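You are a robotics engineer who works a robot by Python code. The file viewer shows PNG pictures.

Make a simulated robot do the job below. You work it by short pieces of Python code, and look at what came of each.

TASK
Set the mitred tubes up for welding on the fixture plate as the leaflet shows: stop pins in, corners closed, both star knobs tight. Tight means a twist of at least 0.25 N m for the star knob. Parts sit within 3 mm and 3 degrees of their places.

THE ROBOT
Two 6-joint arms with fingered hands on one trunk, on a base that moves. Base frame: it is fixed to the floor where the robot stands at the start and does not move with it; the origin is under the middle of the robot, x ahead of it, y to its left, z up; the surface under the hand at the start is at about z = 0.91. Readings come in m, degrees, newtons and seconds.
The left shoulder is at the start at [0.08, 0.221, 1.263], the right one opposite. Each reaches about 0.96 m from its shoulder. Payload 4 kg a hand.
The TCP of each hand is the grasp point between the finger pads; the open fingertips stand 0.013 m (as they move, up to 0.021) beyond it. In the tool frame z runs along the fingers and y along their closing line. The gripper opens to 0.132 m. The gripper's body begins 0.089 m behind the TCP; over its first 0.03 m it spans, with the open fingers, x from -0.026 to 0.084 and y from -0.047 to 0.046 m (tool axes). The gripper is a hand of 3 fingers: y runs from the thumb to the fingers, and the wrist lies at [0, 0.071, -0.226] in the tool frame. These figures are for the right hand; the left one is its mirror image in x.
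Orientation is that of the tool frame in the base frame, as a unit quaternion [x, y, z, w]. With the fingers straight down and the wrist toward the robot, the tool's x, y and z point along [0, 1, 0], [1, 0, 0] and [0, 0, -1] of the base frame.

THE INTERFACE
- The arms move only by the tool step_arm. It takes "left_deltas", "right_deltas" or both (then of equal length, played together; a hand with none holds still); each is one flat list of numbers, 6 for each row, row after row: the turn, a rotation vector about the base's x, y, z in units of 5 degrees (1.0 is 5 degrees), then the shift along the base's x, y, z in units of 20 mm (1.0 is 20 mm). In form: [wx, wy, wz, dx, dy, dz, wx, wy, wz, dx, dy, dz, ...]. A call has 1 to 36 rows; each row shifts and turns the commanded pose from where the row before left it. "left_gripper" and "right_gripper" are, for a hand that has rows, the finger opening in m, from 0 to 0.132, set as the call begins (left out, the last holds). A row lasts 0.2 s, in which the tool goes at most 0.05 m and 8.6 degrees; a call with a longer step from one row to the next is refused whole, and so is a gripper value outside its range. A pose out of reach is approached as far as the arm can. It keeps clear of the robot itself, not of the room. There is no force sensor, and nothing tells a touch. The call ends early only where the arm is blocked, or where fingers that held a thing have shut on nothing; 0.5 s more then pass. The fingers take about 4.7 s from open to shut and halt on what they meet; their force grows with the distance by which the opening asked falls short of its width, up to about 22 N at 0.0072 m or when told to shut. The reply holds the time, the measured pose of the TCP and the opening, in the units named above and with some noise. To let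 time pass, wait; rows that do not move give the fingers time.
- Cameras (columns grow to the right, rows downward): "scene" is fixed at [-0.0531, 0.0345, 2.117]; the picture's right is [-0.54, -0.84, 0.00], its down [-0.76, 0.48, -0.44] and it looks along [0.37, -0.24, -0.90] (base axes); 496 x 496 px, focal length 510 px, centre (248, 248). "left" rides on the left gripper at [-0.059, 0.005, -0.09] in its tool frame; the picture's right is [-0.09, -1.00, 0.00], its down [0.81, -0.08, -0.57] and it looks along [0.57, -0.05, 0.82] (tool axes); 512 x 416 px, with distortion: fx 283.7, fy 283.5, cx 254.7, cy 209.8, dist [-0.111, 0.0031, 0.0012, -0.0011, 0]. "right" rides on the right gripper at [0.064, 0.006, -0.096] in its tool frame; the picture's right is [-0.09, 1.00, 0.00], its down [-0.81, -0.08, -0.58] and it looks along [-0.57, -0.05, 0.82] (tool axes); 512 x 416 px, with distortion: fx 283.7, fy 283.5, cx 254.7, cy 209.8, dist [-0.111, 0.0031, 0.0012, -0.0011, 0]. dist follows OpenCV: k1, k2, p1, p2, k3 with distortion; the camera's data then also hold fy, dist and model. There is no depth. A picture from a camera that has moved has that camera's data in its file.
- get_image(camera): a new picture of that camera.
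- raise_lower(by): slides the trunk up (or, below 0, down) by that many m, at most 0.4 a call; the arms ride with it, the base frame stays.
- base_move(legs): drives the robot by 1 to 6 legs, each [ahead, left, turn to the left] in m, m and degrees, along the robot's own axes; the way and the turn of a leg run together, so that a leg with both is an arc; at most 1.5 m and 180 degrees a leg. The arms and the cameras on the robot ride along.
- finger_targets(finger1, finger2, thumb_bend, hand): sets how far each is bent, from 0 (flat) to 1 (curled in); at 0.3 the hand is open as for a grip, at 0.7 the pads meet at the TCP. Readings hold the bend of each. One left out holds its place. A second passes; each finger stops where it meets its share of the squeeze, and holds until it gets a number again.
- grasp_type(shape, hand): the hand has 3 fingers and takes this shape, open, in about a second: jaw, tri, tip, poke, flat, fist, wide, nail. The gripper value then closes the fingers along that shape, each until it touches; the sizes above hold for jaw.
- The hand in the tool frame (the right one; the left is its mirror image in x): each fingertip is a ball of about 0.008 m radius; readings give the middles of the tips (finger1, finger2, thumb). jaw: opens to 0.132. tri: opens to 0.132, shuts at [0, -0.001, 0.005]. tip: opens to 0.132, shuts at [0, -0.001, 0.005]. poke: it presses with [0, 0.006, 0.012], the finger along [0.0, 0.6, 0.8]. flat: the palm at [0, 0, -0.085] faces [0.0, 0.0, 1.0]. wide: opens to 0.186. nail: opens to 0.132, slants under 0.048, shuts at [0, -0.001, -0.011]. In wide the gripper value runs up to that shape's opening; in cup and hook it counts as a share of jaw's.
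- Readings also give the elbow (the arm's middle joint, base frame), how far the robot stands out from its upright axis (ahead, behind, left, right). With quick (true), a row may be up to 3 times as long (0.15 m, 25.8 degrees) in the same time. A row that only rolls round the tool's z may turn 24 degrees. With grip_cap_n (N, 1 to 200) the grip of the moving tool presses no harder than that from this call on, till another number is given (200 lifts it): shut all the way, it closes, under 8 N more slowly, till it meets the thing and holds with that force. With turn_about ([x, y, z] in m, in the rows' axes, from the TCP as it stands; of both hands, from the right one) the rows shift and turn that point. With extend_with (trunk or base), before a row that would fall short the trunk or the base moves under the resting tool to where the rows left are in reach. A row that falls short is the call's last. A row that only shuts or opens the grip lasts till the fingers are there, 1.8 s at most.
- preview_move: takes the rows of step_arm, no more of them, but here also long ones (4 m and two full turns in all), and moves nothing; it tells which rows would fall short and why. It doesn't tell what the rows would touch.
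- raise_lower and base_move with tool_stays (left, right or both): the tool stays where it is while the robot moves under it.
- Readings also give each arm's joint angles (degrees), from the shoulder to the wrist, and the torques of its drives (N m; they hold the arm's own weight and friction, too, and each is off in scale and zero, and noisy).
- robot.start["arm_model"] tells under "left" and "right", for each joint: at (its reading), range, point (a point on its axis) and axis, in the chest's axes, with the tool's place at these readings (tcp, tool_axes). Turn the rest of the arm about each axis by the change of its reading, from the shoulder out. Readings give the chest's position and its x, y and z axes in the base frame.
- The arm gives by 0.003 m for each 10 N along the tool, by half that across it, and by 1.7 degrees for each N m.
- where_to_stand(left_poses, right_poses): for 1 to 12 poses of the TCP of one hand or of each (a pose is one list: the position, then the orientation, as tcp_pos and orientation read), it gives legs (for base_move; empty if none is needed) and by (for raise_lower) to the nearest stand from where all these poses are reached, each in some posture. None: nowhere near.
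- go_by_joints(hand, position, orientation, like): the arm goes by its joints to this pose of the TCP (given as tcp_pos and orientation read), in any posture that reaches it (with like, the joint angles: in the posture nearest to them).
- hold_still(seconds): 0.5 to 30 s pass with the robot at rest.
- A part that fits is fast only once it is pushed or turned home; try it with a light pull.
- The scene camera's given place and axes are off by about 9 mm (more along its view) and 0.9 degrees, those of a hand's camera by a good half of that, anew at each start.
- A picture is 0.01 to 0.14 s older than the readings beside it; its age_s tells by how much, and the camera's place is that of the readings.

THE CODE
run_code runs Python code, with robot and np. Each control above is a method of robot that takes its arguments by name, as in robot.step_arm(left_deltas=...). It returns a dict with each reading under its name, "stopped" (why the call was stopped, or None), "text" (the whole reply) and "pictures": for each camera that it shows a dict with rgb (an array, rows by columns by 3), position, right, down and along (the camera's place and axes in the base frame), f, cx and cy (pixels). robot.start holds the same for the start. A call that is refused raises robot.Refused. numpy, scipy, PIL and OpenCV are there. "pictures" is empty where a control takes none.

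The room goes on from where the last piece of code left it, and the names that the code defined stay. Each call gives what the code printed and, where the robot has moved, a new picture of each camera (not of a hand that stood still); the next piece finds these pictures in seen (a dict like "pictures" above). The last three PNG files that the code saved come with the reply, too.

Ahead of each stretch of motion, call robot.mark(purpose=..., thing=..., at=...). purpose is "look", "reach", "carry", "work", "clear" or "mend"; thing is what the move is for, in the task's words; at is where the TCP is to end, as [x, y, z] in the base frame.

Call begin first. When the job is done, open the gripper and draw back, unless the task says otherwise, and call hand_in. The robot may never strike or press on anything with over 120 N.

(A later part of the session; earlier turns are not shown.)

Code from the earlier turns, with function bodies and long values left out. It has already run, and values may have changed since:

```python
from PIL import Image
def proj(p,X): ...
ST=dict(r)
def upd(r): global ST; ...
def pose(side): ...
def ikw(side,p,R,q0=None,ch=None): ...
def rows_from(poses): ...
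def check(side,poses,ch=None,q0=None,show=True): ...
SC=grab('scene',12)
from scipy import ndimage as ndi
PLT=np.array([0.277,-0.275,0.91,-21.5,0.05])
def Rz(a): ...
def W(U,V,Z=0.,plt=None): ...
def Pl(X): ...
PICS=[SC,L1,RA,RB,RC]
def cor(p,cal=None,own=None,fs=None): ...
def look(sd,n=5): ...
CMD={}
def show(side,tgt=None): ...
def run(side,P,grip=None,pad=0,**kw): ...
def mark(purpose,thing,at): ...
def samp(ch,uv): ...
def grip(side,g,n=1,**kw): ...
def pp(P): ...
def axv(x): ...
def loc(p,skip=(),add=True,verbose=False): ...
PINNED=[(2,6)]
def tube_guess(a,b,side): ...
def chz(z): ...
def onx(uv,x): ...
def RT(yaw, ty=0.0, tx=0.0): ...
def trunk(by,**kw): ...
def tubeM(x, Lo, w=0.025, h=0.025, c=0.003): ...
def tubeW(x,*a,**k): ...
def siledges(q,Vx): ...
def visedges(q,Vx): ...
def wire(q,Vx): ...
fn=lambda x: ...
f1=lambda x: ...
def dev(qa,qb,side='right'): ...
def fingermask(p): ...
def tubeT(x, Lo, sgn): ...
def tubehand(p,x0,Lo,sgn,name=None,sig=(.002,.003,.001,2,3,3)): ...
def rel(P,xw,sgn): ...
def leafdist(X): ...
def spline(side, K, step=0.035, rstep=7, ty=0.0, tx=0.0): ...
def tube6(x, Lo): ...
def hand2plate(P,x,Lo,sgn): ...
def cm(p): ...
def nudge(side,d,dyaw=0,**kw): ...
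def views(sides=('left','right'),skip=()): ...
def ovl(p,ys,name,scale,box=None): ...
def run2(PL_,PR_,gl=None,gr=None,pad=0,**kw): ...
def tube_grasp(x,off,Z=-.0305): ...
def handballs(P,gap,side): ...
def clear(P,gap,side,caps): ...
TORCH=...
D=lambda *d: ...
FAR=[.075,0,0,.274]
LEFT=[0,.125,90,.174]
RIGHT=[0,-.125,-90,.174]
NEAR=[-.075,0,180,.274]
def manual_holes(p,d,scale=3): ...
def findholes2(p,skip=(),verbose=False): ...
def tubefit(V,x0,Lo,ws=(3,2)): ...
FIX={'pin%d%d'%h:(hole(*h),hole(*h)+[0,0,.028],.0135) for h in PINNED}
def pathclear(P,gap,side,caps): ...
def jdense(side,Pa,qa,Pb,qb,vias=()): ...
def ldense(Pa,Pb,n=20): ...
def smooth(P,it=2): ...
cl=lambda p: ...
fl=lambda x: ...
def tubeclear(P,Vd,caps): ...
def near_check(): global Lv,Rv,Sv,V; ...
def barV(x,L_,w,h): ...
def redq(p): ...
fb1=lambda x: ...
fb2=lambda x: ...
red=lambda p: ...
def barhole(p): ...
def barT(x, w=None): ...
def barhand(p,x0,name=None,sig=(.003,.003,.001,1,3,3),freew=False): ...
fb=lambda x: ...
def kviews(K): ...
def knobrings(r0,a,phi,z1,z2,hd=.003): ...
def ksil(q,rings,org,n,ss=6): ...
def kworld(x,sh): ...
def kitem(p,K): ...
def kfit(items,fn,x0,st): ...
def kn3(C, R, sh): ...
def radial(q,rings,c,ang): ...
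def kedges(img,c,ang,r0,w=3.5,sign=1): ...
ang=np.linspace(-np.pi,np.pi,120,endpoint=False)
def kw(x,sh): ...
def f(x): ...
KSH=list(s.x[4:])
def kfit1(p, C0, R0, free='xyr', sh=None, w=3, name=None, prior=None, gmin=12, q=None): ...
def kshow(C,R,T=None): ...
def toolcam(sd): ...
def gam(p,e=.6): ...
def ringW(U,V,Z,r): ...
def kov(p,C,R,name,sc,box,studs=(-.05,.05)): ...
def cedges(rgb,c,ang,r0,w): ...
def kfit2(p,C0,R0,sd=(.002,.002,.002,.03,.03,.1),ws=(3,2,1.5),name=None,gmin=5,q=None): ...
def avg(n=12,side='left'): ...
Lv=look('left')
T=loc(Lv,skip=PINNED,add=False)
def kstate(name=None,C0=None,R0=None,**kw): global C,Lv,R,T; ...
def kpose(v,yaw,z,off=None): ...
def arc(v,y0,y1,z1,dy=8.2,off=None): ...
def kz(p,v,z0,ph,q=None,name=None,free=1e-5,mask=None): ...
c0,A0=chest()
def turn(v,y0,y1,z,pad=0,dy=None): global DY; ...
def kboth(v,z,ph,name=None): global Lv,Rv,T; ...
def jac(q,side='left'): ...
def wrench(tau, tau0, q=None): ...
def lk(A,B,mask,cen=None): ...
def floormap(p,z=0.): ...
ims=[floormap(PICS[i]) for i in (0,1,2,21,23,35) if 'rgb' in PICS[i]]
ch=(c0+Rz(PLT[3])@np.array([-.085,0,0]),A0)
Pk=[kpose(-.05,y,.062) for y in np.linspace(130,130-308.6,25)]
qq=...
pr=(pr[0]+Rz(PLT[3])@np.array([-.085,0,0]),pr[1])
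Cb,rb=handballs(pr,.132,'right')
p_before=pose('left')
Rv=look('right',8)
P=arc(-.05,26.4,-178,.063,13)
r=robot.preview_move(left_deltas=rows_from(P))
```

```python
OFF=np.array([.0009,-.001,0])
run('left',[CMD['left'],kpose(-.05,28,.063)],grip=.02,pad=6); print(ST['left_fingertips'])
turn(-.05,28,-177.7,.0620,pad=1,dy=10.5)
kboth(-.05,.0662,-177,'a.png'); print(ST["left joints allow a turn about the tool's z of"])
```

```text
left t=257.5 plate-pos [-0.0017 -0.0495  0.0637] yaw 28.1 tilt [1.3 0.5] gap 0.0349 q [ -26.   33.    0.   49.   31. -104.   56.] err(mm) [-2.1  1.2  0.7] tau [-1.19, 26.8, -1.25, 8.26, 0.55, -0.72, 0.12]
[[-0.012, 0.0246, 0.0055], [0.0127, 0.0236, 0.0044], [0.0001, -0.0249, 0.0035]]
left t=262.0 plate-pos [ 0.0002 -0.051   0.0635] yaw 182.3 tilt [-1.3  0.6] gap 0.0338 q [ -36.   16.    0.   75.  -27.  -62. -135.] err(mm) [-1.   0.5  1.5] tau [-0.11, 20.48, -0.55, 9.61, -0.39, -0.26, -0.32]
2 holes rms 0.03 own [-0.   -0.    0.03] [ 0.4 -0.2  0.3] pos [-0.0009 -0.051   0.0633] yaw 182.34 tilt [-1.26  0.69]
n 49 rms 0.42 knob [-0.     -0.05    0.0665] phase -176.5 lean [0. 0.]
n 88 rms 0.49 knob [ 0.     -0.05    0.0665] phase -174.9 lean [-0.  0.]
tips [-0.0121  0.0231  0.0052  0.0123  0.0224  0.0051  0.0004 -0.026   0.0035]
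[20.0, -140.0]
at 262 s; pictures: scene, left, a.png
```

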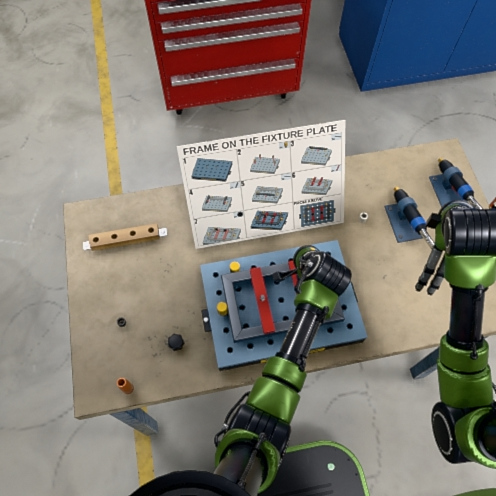

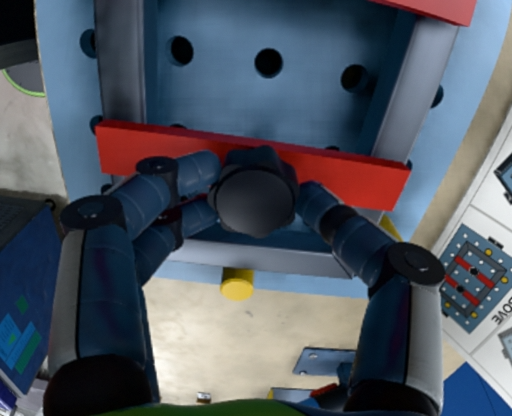

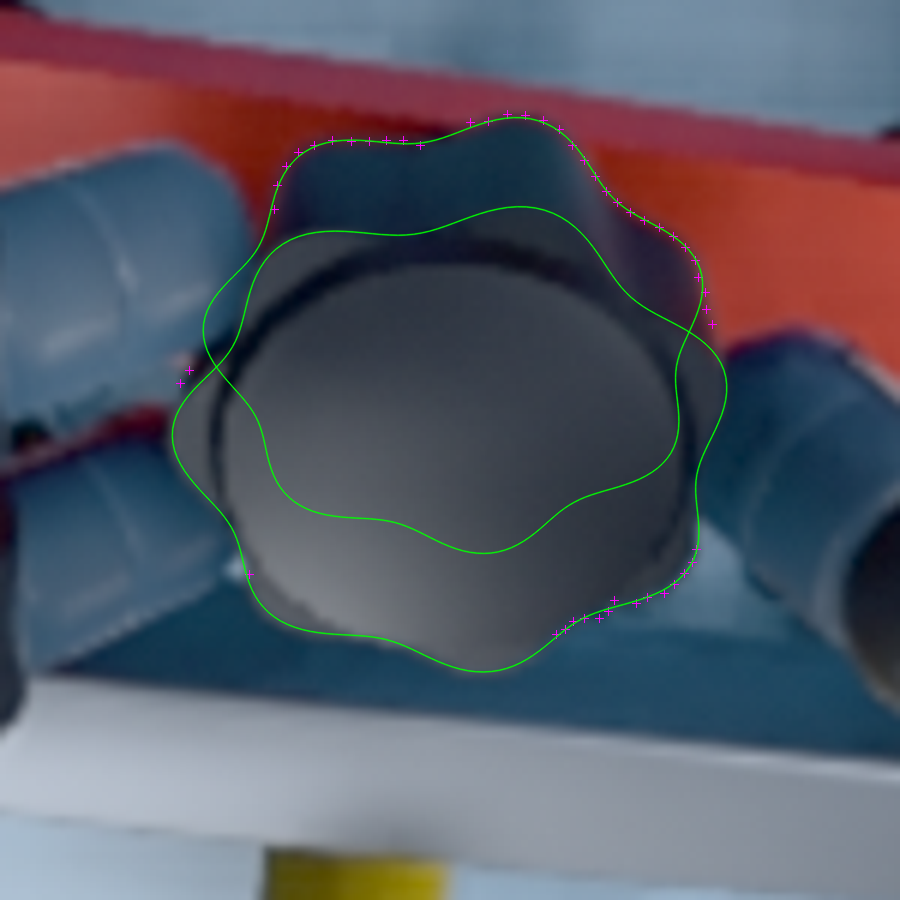

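```python
BASE=[([12,6,0,80,37,-78,98],[.11,-.19,0]),([12,7,0,72,39,-72,94],[.11,-.08,.04]),([-35,4,0,95,10,-61,163],[0,.26,-.09]),([-34,3,0,94,11,-59,162],[-.08,.25,-.11]),([-30,18,0,72,34,-110,64],[.18,-.29,.01]),([-30,18,0,72,34,-110,63],[.11,-.33,-.05]),([-34,3,0,92,11,-58,161],[-.17,.23,-.02]),([-26,34,0,48,31,-105,54],[.21,-.43,.03]),([-17,1,0,90,37,-80,104],[.16,-.08,-.05])]
def addbase(): BASE.append((list(ST['left_joint angles']),list(ST['left_joint torques'][4:])))
def twist(q=None,tau=None,pr=True):
    q=ST['left_joint angles'] if q is None else q; tau=ST['left_joint torques'][4:] if tau is None else tau
    Bm=lambda q:np.c_[jac(q)[3:,3:5],np.eye(3)]
    A=np.vstack([Bm(a) for a,_ in BASE]+[np.diag([.02,.3,.5,.5,.5])]); y=np.r_[np.concatenate([t for _,t in BASE]),np.zeros(5)]; x=np.linalg.lstsq(A,y,rcond=None)[0]
    M=np.linalg.solve(jac(q)[3:,3:],np.array(tau)-Bm(q)@x); mz=M[2]-M[1]*.071/.226
    if pr: print('   wrist moment',M.round(2),'twist %.2f'%mz,'(base rms %.3f)'%np.std(A@x-y))
    return mz
twist()
grip('left',.05); addbase()
turn(-.05,-177.7,132,.0625,dy=16); addbase()
kboth(-.05,.0665,132); print((T[1].T@(W(0,-.05,.0585)-T[0])).round(4))
```

```text
wrist moment [-0.42 -0.28  0.15] twist 0.24 (base rms 0.054)
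left t=263.9 plate-pos [-0.0008 -0.0503  0.0649] yaw 182.5 tilt [-1.3  0.1] gap 0.0500 q [ -36.   16.    0.   75.  -26.  -62. -135.] err(mm) [-2.   1.1  2.9] tau [-0.35, 19.65, -1.09, 6.6, -0.47, 0.19, 0.03]
[[-0.0128, 0.0322, 0.0061], [0.0113, 0.0329, 0.0048], [-0.0003, -0.0353, 0.0043]]
left t=268.6 plate-pos [-0.001  -0.0517  0.0644] yaw 132.2 tilt [-0.6  1.4] gap 0.0500 q [-29.  15.   0.  77.  13. -55. 158.] err(mm) [-1.7 -0.2  1.9] tau [0.39, 18.86, -0.79, 7.54, -0.1, 0.23, 0.07]
3 holes rms 0.04 own [ 0.01 -0.01  0.08] [-0.1 -0.1  0.1] pos [-0.0018 -0.0511  0.0642] yaw 132.11 tilt [-0.69  1.39]
n 70 rms 0.47 knob [-0.     -0.05    0.0659] phase 131.8 lean [-0.  0.]
n 108 rms 0.65 knob [ 0.    -0.05   0.066] phase 132.7 lean [-0.  0.]
tips [-0.0128  0.0322  0.0061  0.0113  0.0329  0.0048 -0.0003 -0.0353  0.0043]
[-0.002  -0.0005  0.0057]
at 269 s; pictures: scene, left
```

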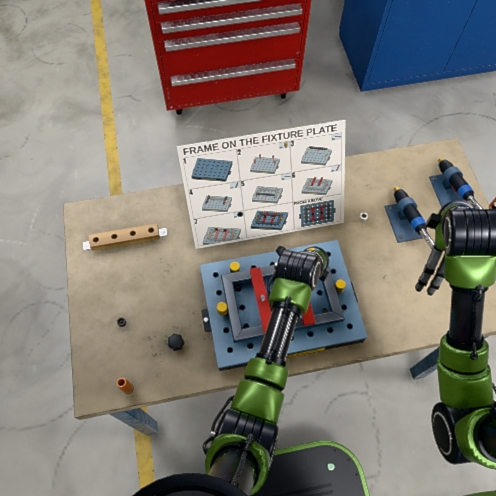

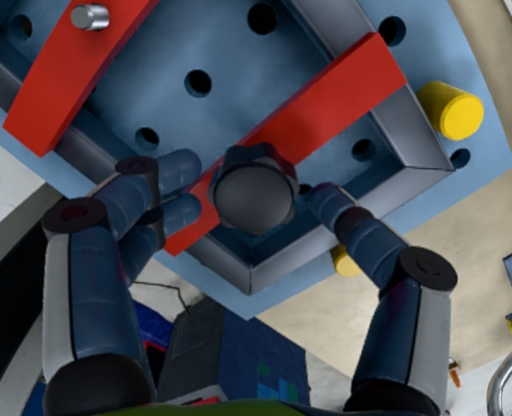

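```python
OFF=np.array([.002,-.0004,0])
def close_at(v,y,z,g=.02,**kw):
    run('left',[CMD['left'],kpose(v,y,z)],grip=g,pad=3,**kw); print(ST['left_fingertips'])
close_at(-.05,131.8,.0615)
turn(-.05,131.8,-176.8,.0602,dy=12); twist()
kboth(-.05,.0648,-176,'a.png')
```

```text
left t=269.6 plate-pos [ 0.0001 -0.0509  0.0626] yaw 132.2 tilt [-0.8  1.4] gap 0.0343 q [-29.  15.   0.  77.  13. -55. 158.] err(mm) [-1.8  0.1  1.1] tau [0.13, 18.63, -0.74, 8.51, -0.32, 0.15, -0.09]
[[-0.012, 0.0249, 0.0052], [0.0123, 0.0242, 0.0051], [-0.0002, -0.025, 0.0033]]
left t=275.5 plate-pos [ 0.0007 -0.0516  0.0612] yaw 183.5 tilt [-1.4  0.6] gap 0.0343 q [ -36.   17.    0.   74.  -27.  -62. -134.] err(mm) [-1.7 -0.7  1. ] tau [0.92, 19.09, -1.12, 8.36, -0.68, 0.17, -0.33]
   wrist moment [ 0.08 -0.23  0.22] twist 0.30 (base rms 0.053)
2 holes rms 0.06 own [ 0.02 -0.01  0.08] [ 0.9 -0.5 -0.4] pos [-0.0002 -0.051   0.0613] yaw 183.42 tilt [-1.52  0.54]
n 50 rms 0.52 knob [ 0.    -0.05   0.065] phase -176.0 lean [-0. -0.]
n 85 rms 0.62 knob [ 0.     -0.05    0.0644] phase -175.6 lean [-0. -0.]
tips [-0.0124  0.0236  0.0056  0.0123  0.0227  0.0047  0.0006 -0.0265  0.0039]
at 275 s; pictures: scene, left, a.png
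```

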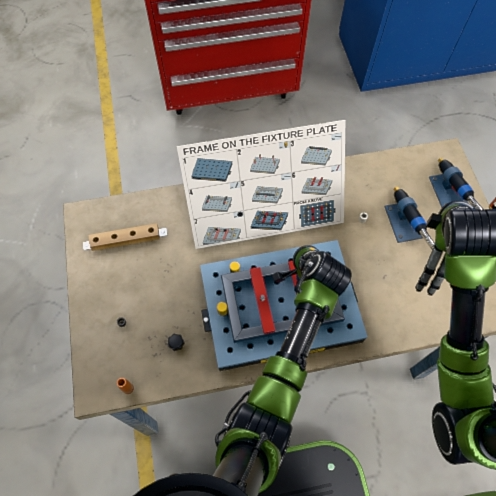

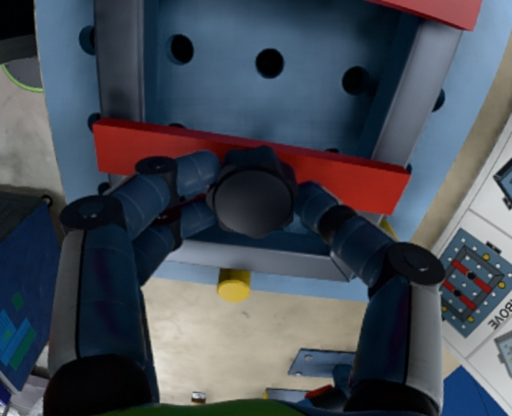

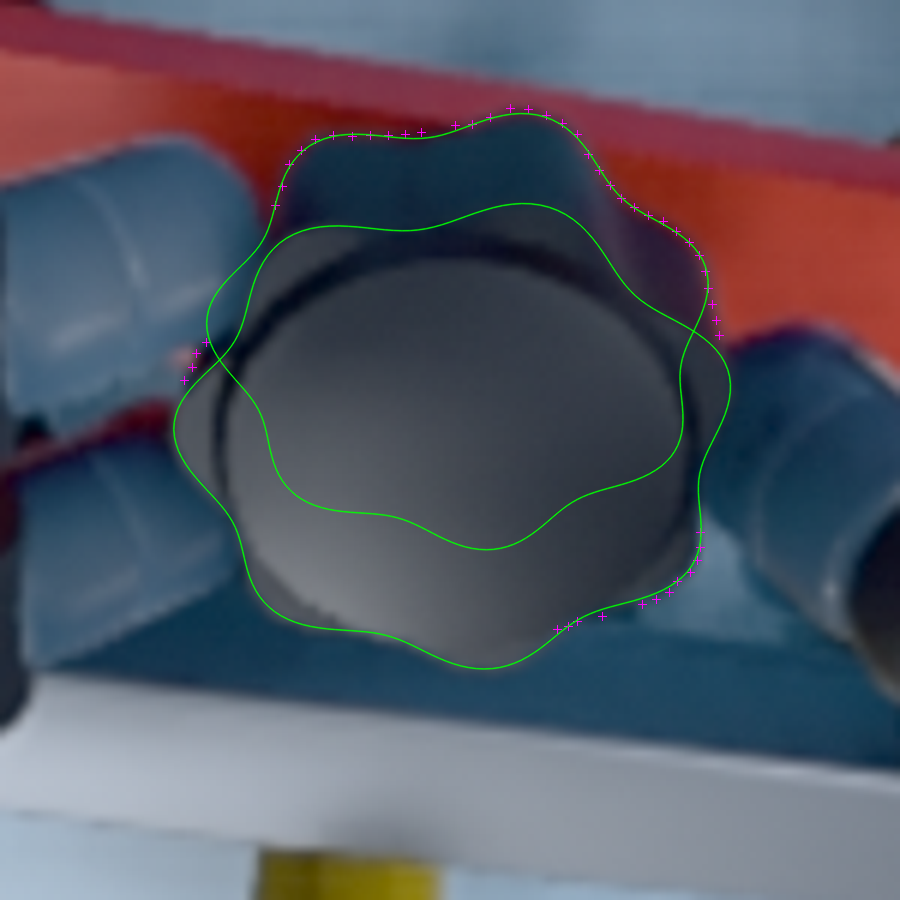

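```python
def cycle(v,ya,yb,z0,z1,yend=None,dyb=16,dyf=12):
    grip('left',.05); addbase()
    turn(v,ya,yb,z0,dy=dyb); addbase()
    global Lv,T
    Lv=look('left'); T=loc(Lv,skip=PINNED,add=False); C_,R_=kfit2(Lv,W(0,v,z0+.0045),Rz(PLT[3]+yb),sd=(1e-5,1e-5,.004,1e-5,1e-5,.15),ws=(2.5,2,1.5)); kshow(C_,R_,T)
    e=T[1].T@(C_-T[0]); assert np.hypot(*e[:2])<.0035,e
    grip('left',.02)
    turn(v,yb,yb-308.6 if yend is None else yend,z1,dy=dyf); return twist()
cycle(-.05,-176.8,132.2,.0605,.0592)
kboth(-.05,.0635,-176,'a.png')
```

```text
left t=276.6 plate-pos [ 0.0003 -0.05    0.0615] yaw 183.6 tilt [-1.3  0.4] gap 0.0500 q [ -36.   17.    0.   74.  -27.  -62. -134.] err(mm) [-2.1  0.8  1.3] tau [-0.86, 18.64, -1.03, 7.58, -0.46, 0.04, 0.1]
[[-0.0118, 0.0324, 0.0046], [0.0121, 0.0329, 0.0046], [0.0002, -0.0339, 0.0047]]
left t=281.3 plate-pos [-0.0015 -0.0507  0.0622] yaw 132.4 tilt [-0.7  0.9] gap 0.0504 q [-29.  15.   0.  77.  14. -55. 158.] err(mm) [-3.3  0.2  1.7] tau [-0.73, 17.49, -1.06, 7.61, -0.13, 0.21, 0.07]
2 holes rms 0.05 own [ 0.02  0.01 -0.  ] [-0.5 -1.1  1.5] pos [-0.0018 -0.0506  0.0628] yaw 132.44 tilt [-0.65  1.03]
n 71 rms 0.38 knob [-0.     -0.05    0.0649] phase 132.9 lean [-0.  0.] | in tool [-0.0018 -0.0007 -0.0021] axis [-0.2  1.2] lobe 0.4
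left t=282.7 plate-pos [-0.0013 -0.0511  0.0618] yaw 132.4 tilt [-0.7  1.2] gap 0.0350 q [-29.  15.   0.  77.  14. -55. 158.] err(mm) [-3.1 -0.1  1.3] tau [0.0, 17.38, -0.85, 7.15, -0.11, -0.27, -0.02]
[[-0.0118, 0.0246, 0.0054], [0.0126, 0.023, 0.0054], [0.0005, -0.0275, 0.0041]]
left t=288.7 plate-pos [ 0.0007 -0.0515  0.0607] yaw 183.6 tilt [-1.3  0.4] gap 0.0350 q [ -36.   17.    0.   74.  -27.  -62. -134.] err(mm) [-1.6 -0.6  1.5] tau [1.67, 19.22, -0.61, 8.43, -1.06, 0.04, -0.52]
   wrist moment [ 0.24 -0.58  0.19] twist 0.38 (base rms 0.055)
2 holes rms 0.01 own [-0.03  0.01 -0.  ] [0.3 0.9 0.8] pos [ 0.0002 -0.0514  0.0614] yaw 183.58 tilt [-1.34  0.46]
n 51 rms 0.52 knob [-0.     -0.05    0.0639] phase -176.5 lean [ 0. -0.]
n 84 rms 0.56 knob [ 0.     -0.05    0.0636] phase -176.3 lean [-0.  0.]
tips [-0.0125  0.0251  0.0047  0.0122  0.0243  0.005   0.0007 -0.0241  0.0032]
at 289 s; pictures: scene, a.png
```

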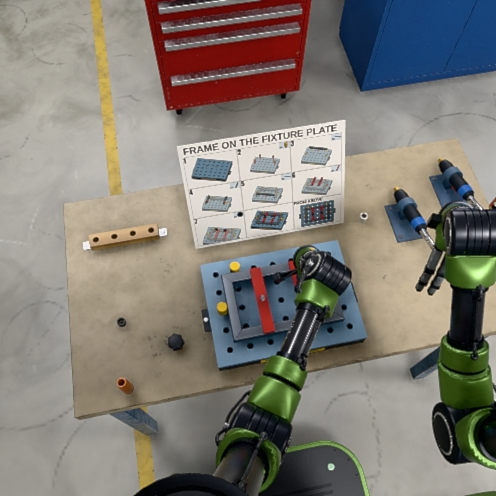

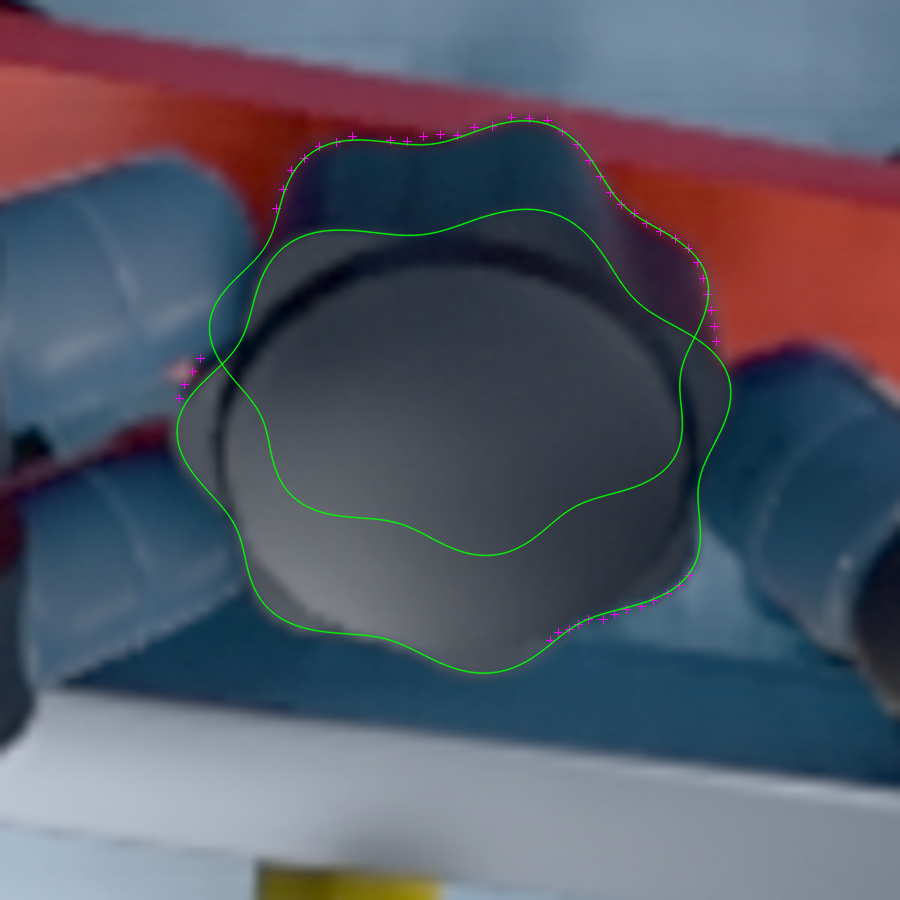

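```python
OFF=np.array([.0024,.0002,0])
cycle(-.05,-176.4,132.2,.0590,.0579)
kboth(-.05,.0624,-176,'a.png')
```

```text
left t=289.8 plate-pos [ 0.0003 -0.0495  0.063 ] yaw 183.8 tilt [-1.5  0.3] gap 0.0504 q [ -36.   17.    0.   74.  -27.  -62. -134.] err(mm) [-2.1  1.4  3.8] tau [-0.32, 19.11, -1.4, 7.9, -0.4, 0.09, 0.07]
[[-0.0117, 0.0322, 0.0048], [0.0129, 0.0328, 0.0059], [-0.0007, -0.0338, 0.0037]]
left t=294.5 plate-pos [ 0.0005 -0.05    0.0623] yaw 132.6 tilt [-0.7  1.1] gap 0.0504 q [-29.  15.   0.  77.  14. -55. 157.] err(mm) [-1.8  0.4  3.3] tau [-1.27, 17.73, -0.83, 7.83, -0.13, 0.25, 0.09]
2 holes rms 0.02 own [ 0.02 -0.   -0.01] [-0.  -0.8 -0.9] pos [-0.0009 -0.0494  0.0611] yaw 132.39 tilt [-0.66  1.14]
n 80 rms 0.40 knob [ 0.     -0.05    0.0637] phase 132.9 lean [-0.  0.] | in tool [-0.0003 -0.001  -0.0026] axis [-0.3  1.3] lobe 0.5
left t=295.5 plate-pos [ 0.0013 -0.0501  0.0603] yaw 132.4 tilt [-0.7  1.1] gap 0.0372 q [-29.  15.   0.  77.  14. -55. 158.] err(mm) [-1.   0.3  1.3] tau [-0.52, 16.93, -0.93, 8.26, -0.17, -0.09, 0.07]
[[-0.0125, 0.024, 0.0036], [0.0114, 0.0248, 0.0031], [0.0003, -0.0257, 0.0026]]
left t=301.3 plate-pos [ 0.0001 -0.0502  0.0612] yaw 183.8 tilt [-1.5  0.7] gap 0.0349 q [ -36.   17.    0.   74.  -28.  -62. -134.] err(mm) [-2.6  0.1  3.3] tau [-0.01, 19.65, -0.91, 9.32, -0.31, -0.07, -0.21]
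   wrist moment [-0.33 -0.09  0.22] twist 0.24 (base rms 0.055)
2 holes rms 0.04 own [-0.   -0.02  0.02] [-0.7 -0.4  1.1] pos [-0.0002 -0.0503  0.0602] yaw 183.79 tilt [-1.42  0.57]
n 49 rms 0.44 knob [-0.     -0.05    0.0623] phase -175.4 lean [0. 0.]
n 87 rms 0.58 knob [ 0.     -0.05    0.0627] phase -177.5 lean [-0.  0.]
tips [-0.0128  0.0237  0.0044  0.0117  0.0243  0.005   0.0004 -0.0254  0.0041]
at 301 s; pictures: scene, a.png
```

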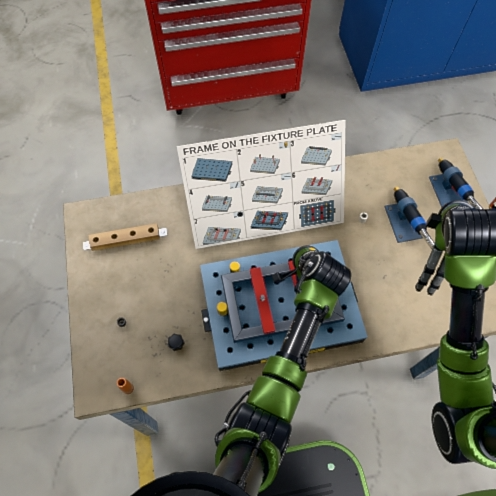

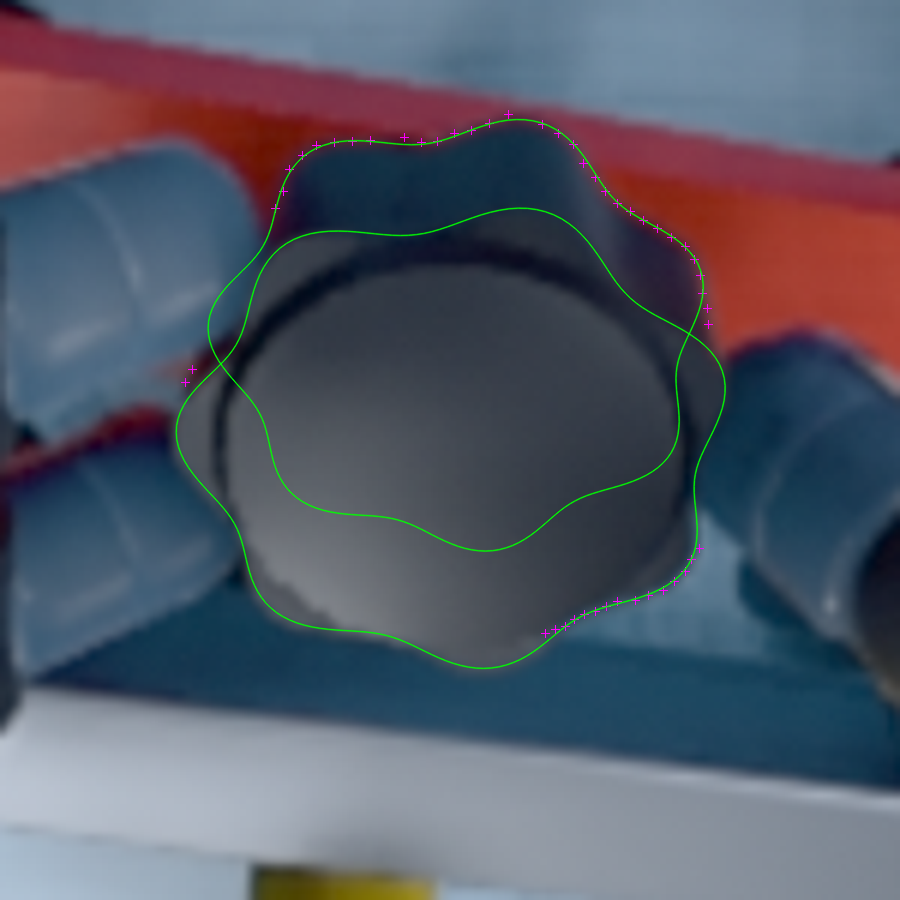

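```python
import io,contextlib
def lag(v,z,y,name=None):
    global Lv,T
    with contextlib.redirect_stdout(io.StringIO()):
        Lv=look('left',3); T=loc(Lv,skip=PINNED,add=False); q=cor(Lv); im=np.asarray(Lv['rgb'],float); m=ndi.binary_dilation(fingermask(Lv),iterations=1).astype(float)
        G=np.sqrt(sum(ndi.gaussian_gradient_magnitude(im[...,k],1.)**2 for k in range(3)))**.5; C0=W(0,v,z); cc=proj(q,C0); sc=[]; ds=np.arange(-14,37.5,2)
        for d in ds:
            E=cc+radial(q,kn3(C0,Rz(PLT[3]+y+d),KSH),cc,ang).max(0)[:,None]*np.c_[np.cos(ang),np.sin(ang)]; ok=samp(m,E)<.5; sc.append(samp(G,E)[ok].mean())
        C_,R_=kfit2(Lv,C0,Rz(PLT[3]+y+ds[np.argmax(sc)]),sd=(.0004,.0004,.002,1e-5,1e-5,.1),ws=(2,1.5,1.5),name=name)
    B=T[1].T@R_; lg=np.degrees(np.arctan2(B[0,0],B[1,0])); A=Rz(PLT[3]).T@R_
    print('   knob',Pl(C_).round(4),'phase %.1f lag %.1f'%(np.degrees(np.arctan2(A[1,0],A[0,0])),lg),'tips',(Lv['tips'][:,:2]*1e3).ravel().round(1)); return lg
def feel(v,y0,y1,z,kzs,seg=38.6,lim=3,tl=.55):
    n=int(round((y0-y1)/seg)); ys=np.linspace(y0,y1,n+1)
    for a,b_ in zip(ys[:-1],ys[1:]):
        dz=(b_-y0)/360*.0015; r=turn(v,a,b_,z+dz,dy=13); tw=twist(); lg=lag(v,kzs+dz,b_,'a.png')
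        if abs(lg)>lim or tw>tl or r['stopped']: print('STOP',r['stopped']); break
    return b_
grip('left',.05); addbase()
turn(-.05,-176.4,132.6,.0575,dy=16); addbase(); lag(-.05,.0624,132.6)
grip('left',.02)
YAW=feel(-.05,132.6,-176,.0575,.0624); print(YAW)
```

```text
left t=302.6 plate-pos [ 0.0006 -0.0493  0.0621] yaw 183.8 tilt [-1.4  0.5] gap 0.0496 q [ -36.   17.    0.   74.  -27.  -62. -134.] err(mm) [-2.1  1.   4.2] tau [-0.7, 18.59, -1.02, 8.01, -0.36, 0.05, -0.01]
[[-0.0113, 0.0325, 0.0062], [0.0117, 0.0318, 0.0052], [0.0, -0.0336, 0.004]]
left t=307.3 plate-pos [ 0.0005 -0.049   0.0636] yaw 132.8 tilt [-0.7  1.1] gap 0.0495 q [-29.  15.   0.  77.  13. -55. 158.] err(mm) [-1.7  1.4  6.1] tau [-0.66, 17.87, -1.12, 7.93, -0.14, 0.24, 0.12]
   knob [-0.0001 -0.0501  0.0619] phase 133.3 lag 0.5 tips [-11.3  32.3  11.2  33.2   0.  -33.6]
left t=308.6 plate-pos [-0.0004 -0.0507  0.0619] yaw 132.8 tilt [-0.7  1.2] gap 0.0363 q [-29.  15.   0.  77.  13. -55. 158.] err(mm) [-2.7 -0.4  4.4] tau [0.01, 17.26, -0.87, 7.12, -0.12, -0.16, -0.01]
[[-0.0124, 0.0226, 0.0041], [0.012, 0.0241, 0.0042], [0.0, -0.0268, 0.0029]]
left t=309.9 plate-pos [-0.0007 -0.0509  0.0616] yaw 94.4 tilt [0.1 1.4] gap 0.0363 q [-25.  19.   0.  71.  35. -71. 114.] err(mm) [-2.6 -0.8  4.2] tau [0.74, 16.85, -0.92, 6.2, -0.04, -0.7, 0.21]
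   wrist moment [-0.52  0.55  0.21] twist 0.04 (base rms 0.056)
   knob [ 0.0003 -0.05    0.0628] phase 96.1 lag 1.7 tips [-12.4  22.6  12.   24.1   0.  -26.8]
left t=311.1 plate-pos [ 0.0008 -0.0512  0.0608] yaw 55.7 tilt [1. 1.] gap 0.0362 q [-24.  27.   0.  58.  38. -92.  79.] err(mm) [-1.  -1.4  3.6] tau [0.56, 20.56, -0.78, 6.46, -0.4, -0.94, 0.57]
   wrist moment [-0.43  0.99  0.11] twist -0.20 (base rms 0.056)
   knob [ 0.0001 -0.0502  0.0625] phase 57.1 lag 1.4 tips [-12.4  22.6  12.   24.1   0.  -26.8]
left t=312.3 plate-pos [ 0.0002 -0.051   0.0606] yaw 17.3 tilt [1.3 0. ] gap 0.0363 q [ -26.   36.    0.   44.   27. -107.   45.] err(mm) [-1.7 -1.6  3.5] tau [1.6, 21.8, -0.59, 4.92, -0.88, -1.29, 0.87]
   wrist moment [0.08 1.43 0.09] twist -0.36 (base rms 0.056)
   knob [ 0.     -0.0502  0.0622] phase 19.3 lag 1.9 tips [-12.4  22.6  12.   24.1   0.  -26.8]
left t=313.8 plate-pos [-0.0018 -0.0495  0.0608] yaw 338.6 tilt [ 1.  -0.8] gap 0.0359 q [ -30.   43.    0.   30.    6. -111.    9.] err(mm) [-4.1 -0.3  3.9] tau [0.92, 26.46, -1.02, 6.02, -0.91, -0.39, 0.29]
   wrist moment [-0.25  0.73  0.26] twist 0.03 (base rms 0.056)
   knob [-0.0002 -0.0501  0.0622] phase -18.9 lag 2.4 tips [-12.   23.8  12.   24.1   0.  -26.8]
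left t=315.0 plate-pos [ 0.0013 -0.0473  0.0618] yaw 300.5 tilt [ 0.3 -1.1] gap 0.0352 q [ -34.   41.    0.   35.  -16. -110.  -26.] err(mm) [-1.4  2.   5.1] tau [-1.09, 22.78, -0.87, 5.43, 0.17, -0.94, -0.81]
   wrist moment [ 0.29 -0.83  0.38] twist 0.64 (base rms 0.056)
   knob [-0.0002 -0.05    0.0618] phase -43.3 lag 16.2 tips [-11.9  26.3  11.9  22.9  -0.4 -24.4]
STOP None
-60.275000000000006
at 315 s; pictures: scene, left, a.png
```

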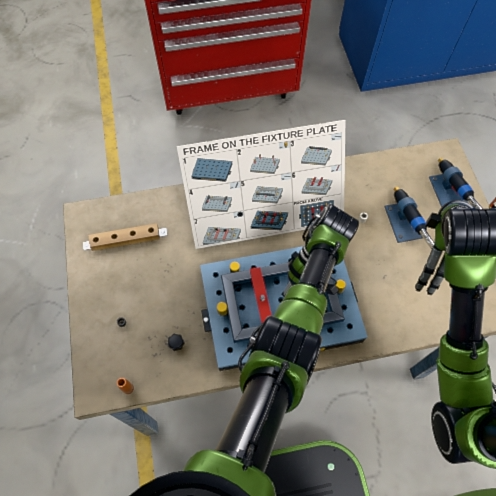

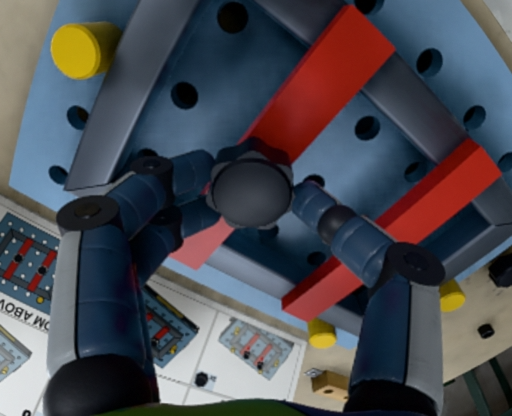

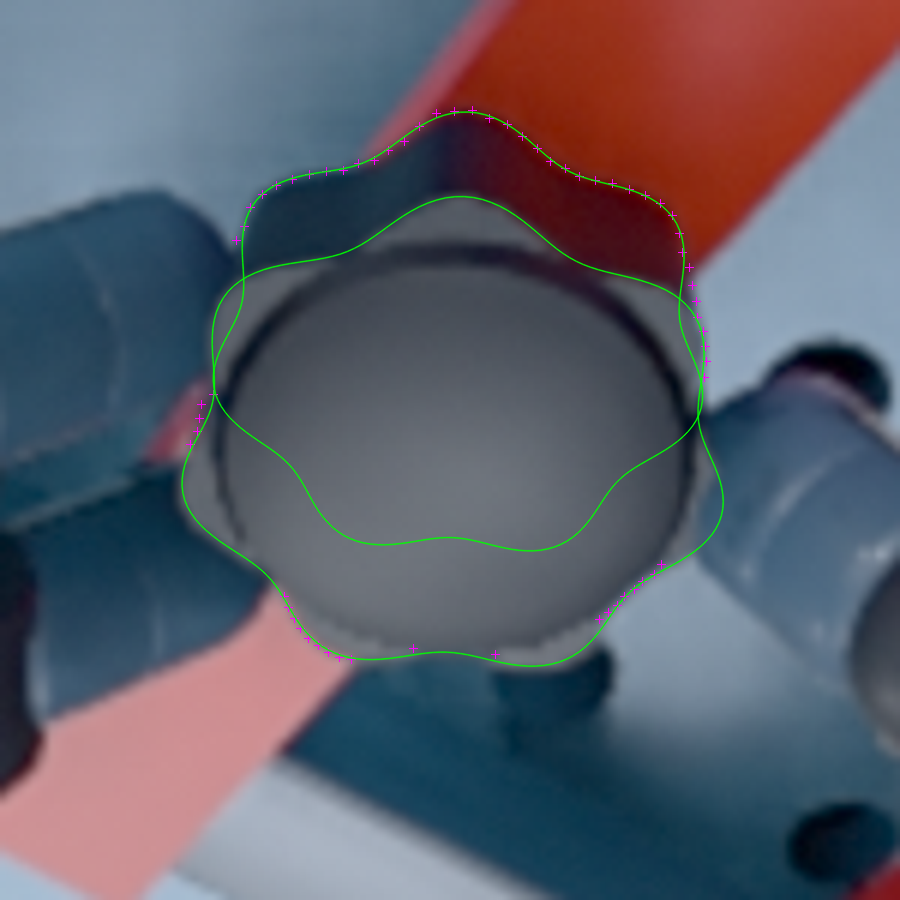

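```python
grip('left',.015,grip_cap_n=200); twist(); lag(-.05,.0618,YAW+10)
turn(-.05,YAW,YAW-16,.0568,dy=4); YAW-=16; twist(); lag(-.05,.0618,YAW+10,'a.png')
```

```text
left t=315.7 plate-pos [ 0.0014 -0.0471  0.0617] yaw 300.4 tilt [ 0.3 -1.2] gap 0.0347 q [ -34.   41.    0.   35.  -17. -110.  -26.] err(mm) [-1.3  2.2  5. ] tau [-2.25, 23.1, -0.6, 4.97, 0.27, -1.06, -0.8]
[[-0.0121, 0.0246, 0.0054], [0.0128, 0.021, 0.0036], [-0.0002, -0.0248, 0.0032]]
   wrist moment [ 0.35 -0.94  0.28] twist 0.57 (base rms 0.056)
   knob [-0.0001 -0.05    0.0616] phase -43.3 lag 16.3 tips [-12.1  24.6  12.8  21.   -0.2 -24.8]
left t=317.0 plate-pos [ 0.0031 -0.0473  0.0628] yaw 285.0 tilt [ 0.1 -1.2] gap 0.0341 q [ -35.   38.    0.   40.  -25. -108.  -41.] err(mm) [0.3 2.1 6. ] tau [-3.39, 20.91, -0.85, 5.05, 0.14, -1.32, -1.45]
   wrist moment [ 0.59 -1.43  0.71] twist 1.16 (base rms 0.056)
   knob [-0.0003 -0.0499  0.0619] phase -53.3 lag 21.6 tips [-11.8  25.9  12.8  21.   -0.2 -24.8]
at 317 s; pictures: scene, left, a.png
```

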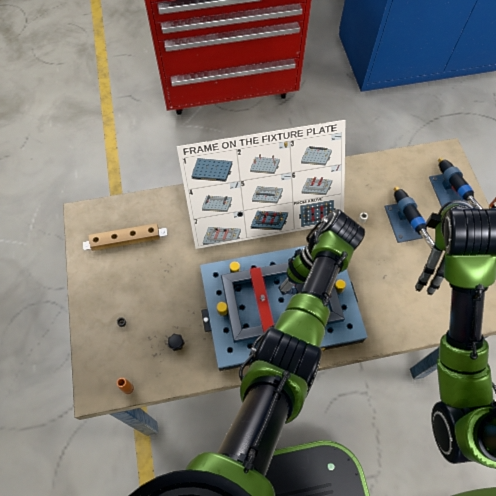

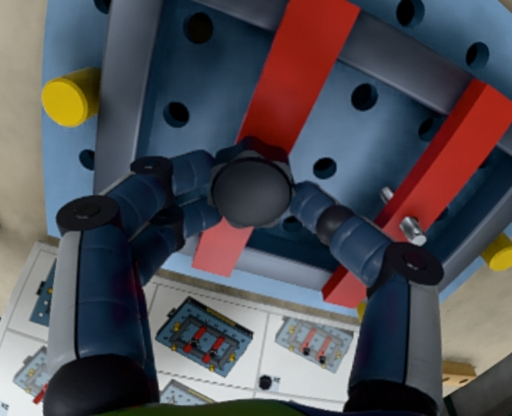

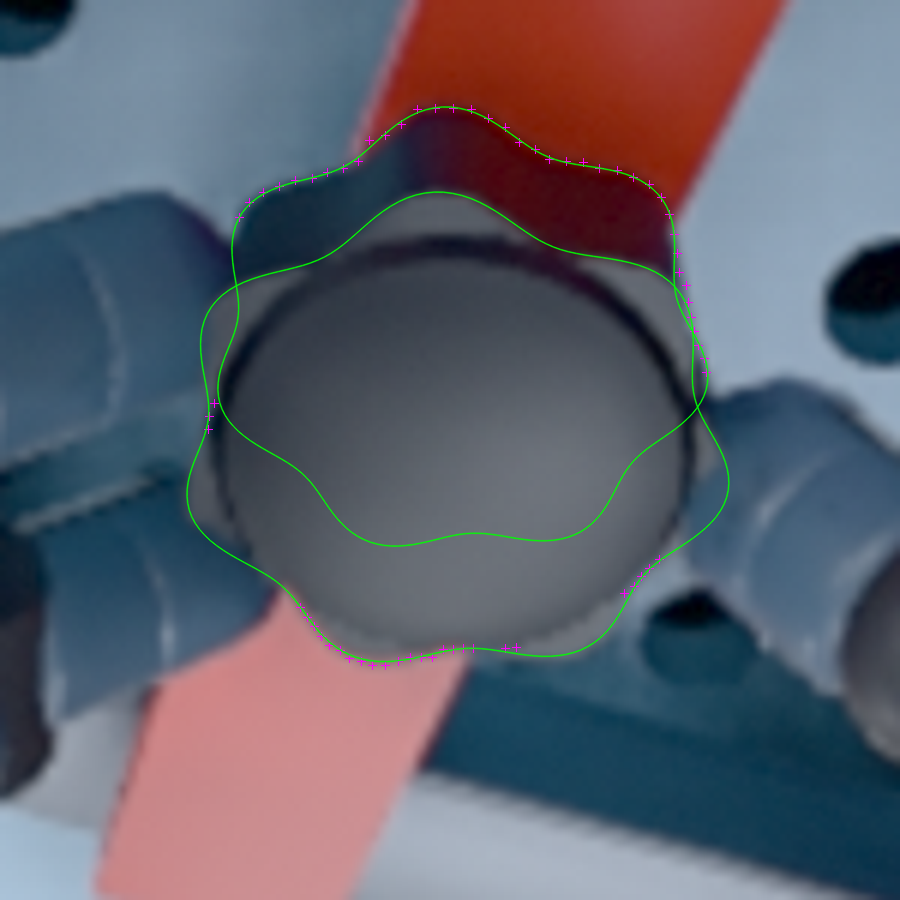

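```python
mark('clear','star knob',W(0,-.05,.11))
grip('left',.062); addbase(); lag(-.05,.0618,YAW+10); print(pp(T), Pl(CMD['left'][0]))
CMD['left']=(T[0]+D(.001,-.0005,-.001),CMD['left'][1])
c=Pl(CMD['left'][0])
def helix(y0,y1,z1,n,pw=3):
    return [(W(c[0],c[1],c[2]+(z1-c[2])*t**pw),RT(y0+(y1-y0)*t,1.5)) for t in np.linspace(0,1,n+1)]
P=helix(YAW,70,.105,10); check('left',P)
try: print(robot.preview_move(left_deltas=rows_from(P))['text'])
except robot.Refused as e: print(e)
Sv=look('scene',6); Sv['own']=SC['own']; ovl(Sv,[FAR,LEFT,RIGHT,NEAR],'b.png',9,(205,240,375,365))
```

```text
left t=318.4 plate-pos [ 0.0002 -0.0489  0.0601] yaw 284.1 tilt [ 0.1 -1.3] gap 0.0622 q [ -35.   38.    0.   40.  -25. -108.  -41.] err(mm) [-2.6  0.5  3.3] tau [-0.66, 24.53, -0.68, 6.86, -0.37, -0.53, -0.04]
[[-0.0119, 0.0392, 0.0049], [0.0117, 0.0387, 0.0041], [-0.0008, -0.0395, 0.0043]]
   knob [-0.0003 -0.05    0.0622] phase -52.7 lag 23.2 tips [-11.9  39.2  11.7  38.7  -0.8 -39.5]
pos [ 0.0005 -0.0496  0.0598] yaw 284.06 tilt [ 0.13 -1.22] [ 0.0028 -0.0494  0.0568]
left n 10 err 0.0000 margins [ 72.  79.  23. 126.   5.  76.] qend [-24.  24.   0.  70.  38. -91.  96.] elbow zmin 1.25
every row is in reach
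left fingertips at the last pose, as now bent (base frame): [[0.282, -0.293, 1.013], [0.264, -0.277, 1.013], [0.221, -0.345, 1.012]]
at 318 s; pictures: scene, left, b.png
```

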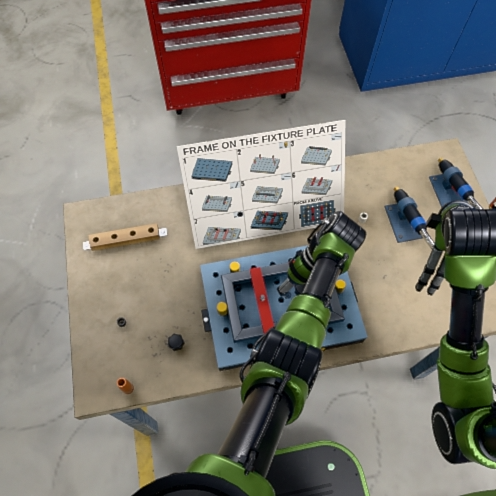

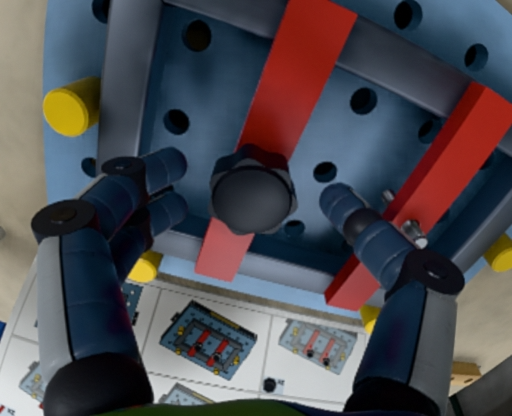

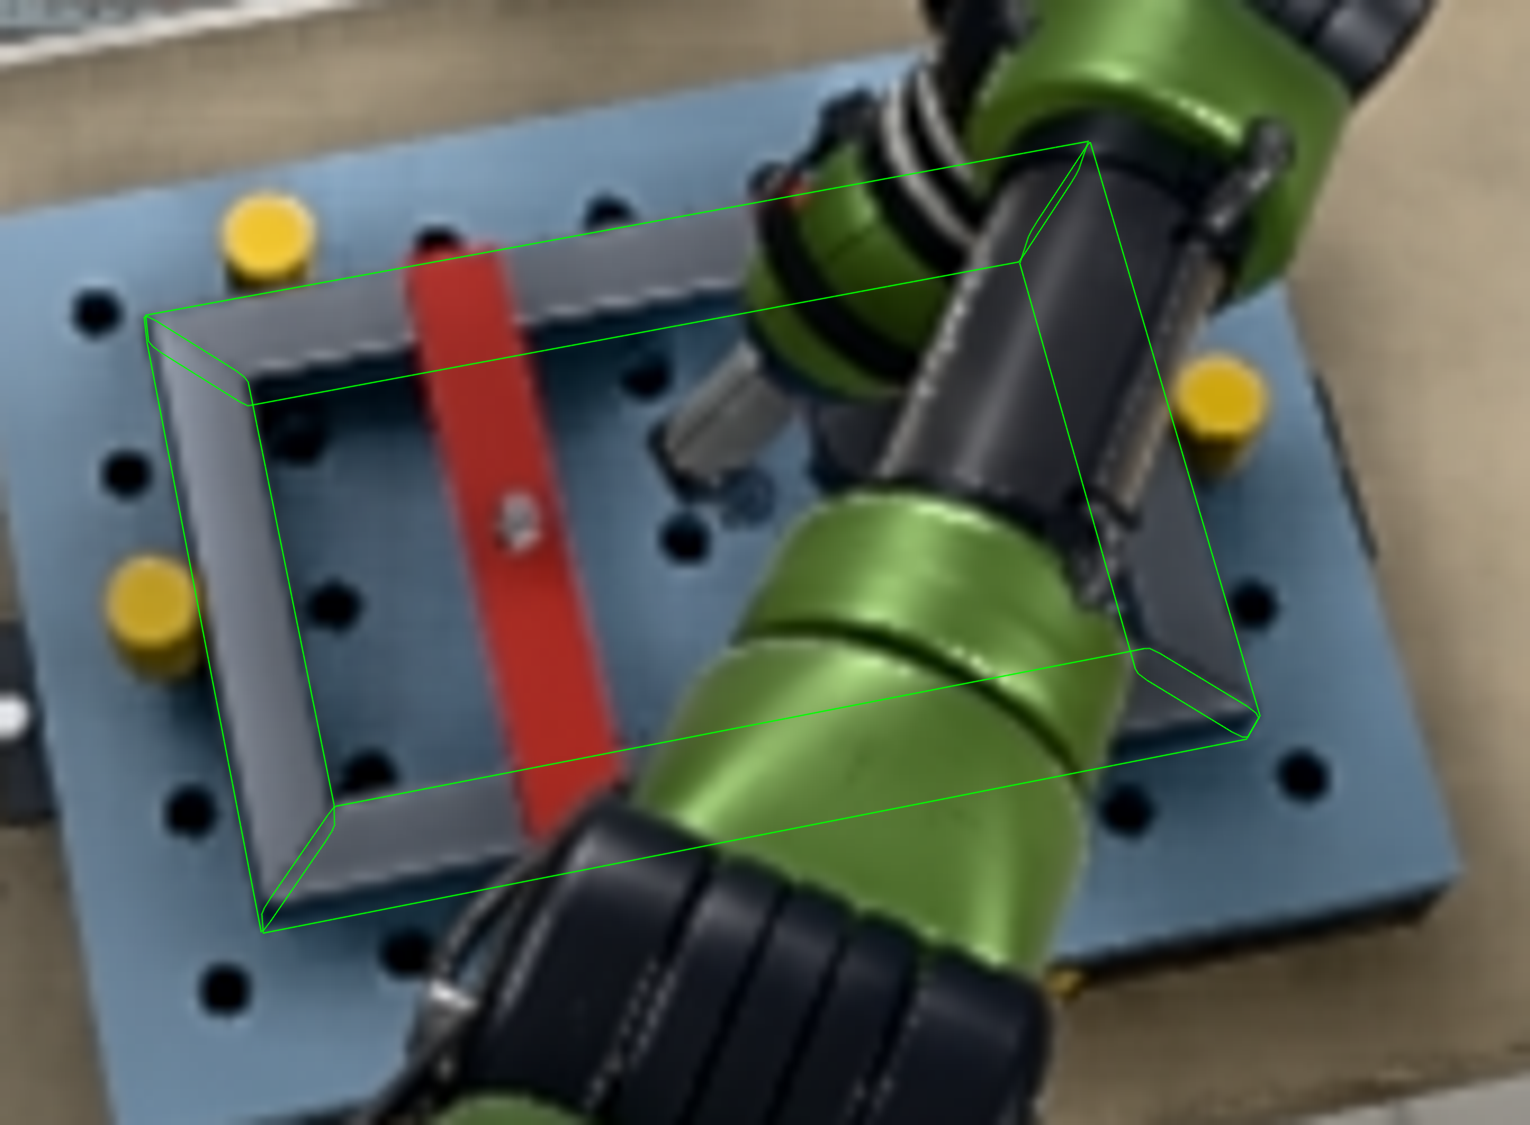

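```python
P=helix(YAW,80,.105,10); assert check('left',P)
try: run('left',P)
except robot.Refused as e:
    print(e); P=helix(YAW,80,.105,19); run('left',P)
addbase()
mark('reach','star knob',W(-.0455,.2773,-.027))
r=upd(robot.base_move(legs=[[0,.1,0]])); print(r['stopped'],ST['robot x, y, heading'],Pl(np.array(ST['chest position'])))
Lv,Rv,Sv=views(); RQ=cor(Rv); CMD['right']=pose('right'); show('left',pose('left')[0])
ovl(Sv,[FAR,LEFT,RIGHT,NEAR],'b.png',9,(205,240,375,365))
```

```text
left n 10 err 0.0000 margins [ 72.  79.  23. 125.   5.  67.] qend [-24.  22.   0.  73.  37. -85. 105.] elbow zmin 1.25
row 5 steps farther than a row can; nothing moved
left t=322.8 plate-pos [ 0.0006 -0.0486  0.1054] yaw 80.3 tilt [0.4 1.4] gap 0.0620 q [-24.  22.   0.  74.  37. -85. 105.] err(mm) [-0.9  1.5  0.4] tau [-0.14, 20.58, -0.67, 8.17, 0.09, -0.02, 0.12]
None [-0.2008, 0.0312, -22.0] [-0.5376  0.1062  0.6715]
6 holes rms 0.13 own [-0.02  0.05  0.03] [-0.   1.  -0.2] pos [0.0009 0.0497 0.1051] yaw 80.16 tilt [0.36 1.71]
12 holes rms 0.14 own [ 0.02 -0.01 -0.03] [ 0.9  0.7 -1.5] pos [-0.0652 -0.1765  0.2916] yaw 150.04 tilt [-0.23  0.05]
left t=324.9 plate-pos [0.0015 0.0482 0.1049] yaw 80.1 tilt [0.4 1.5] gap 0.0620 q [-24.  21.   0.  74.  37. -85. 105.] err(mm) [0. 0. 0.] tau [-0.16, 21.71, -0.32, 7.6, 0.1, -0.16, 0.04]
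at 325 s; pictures: scene, right, left, b.png
```

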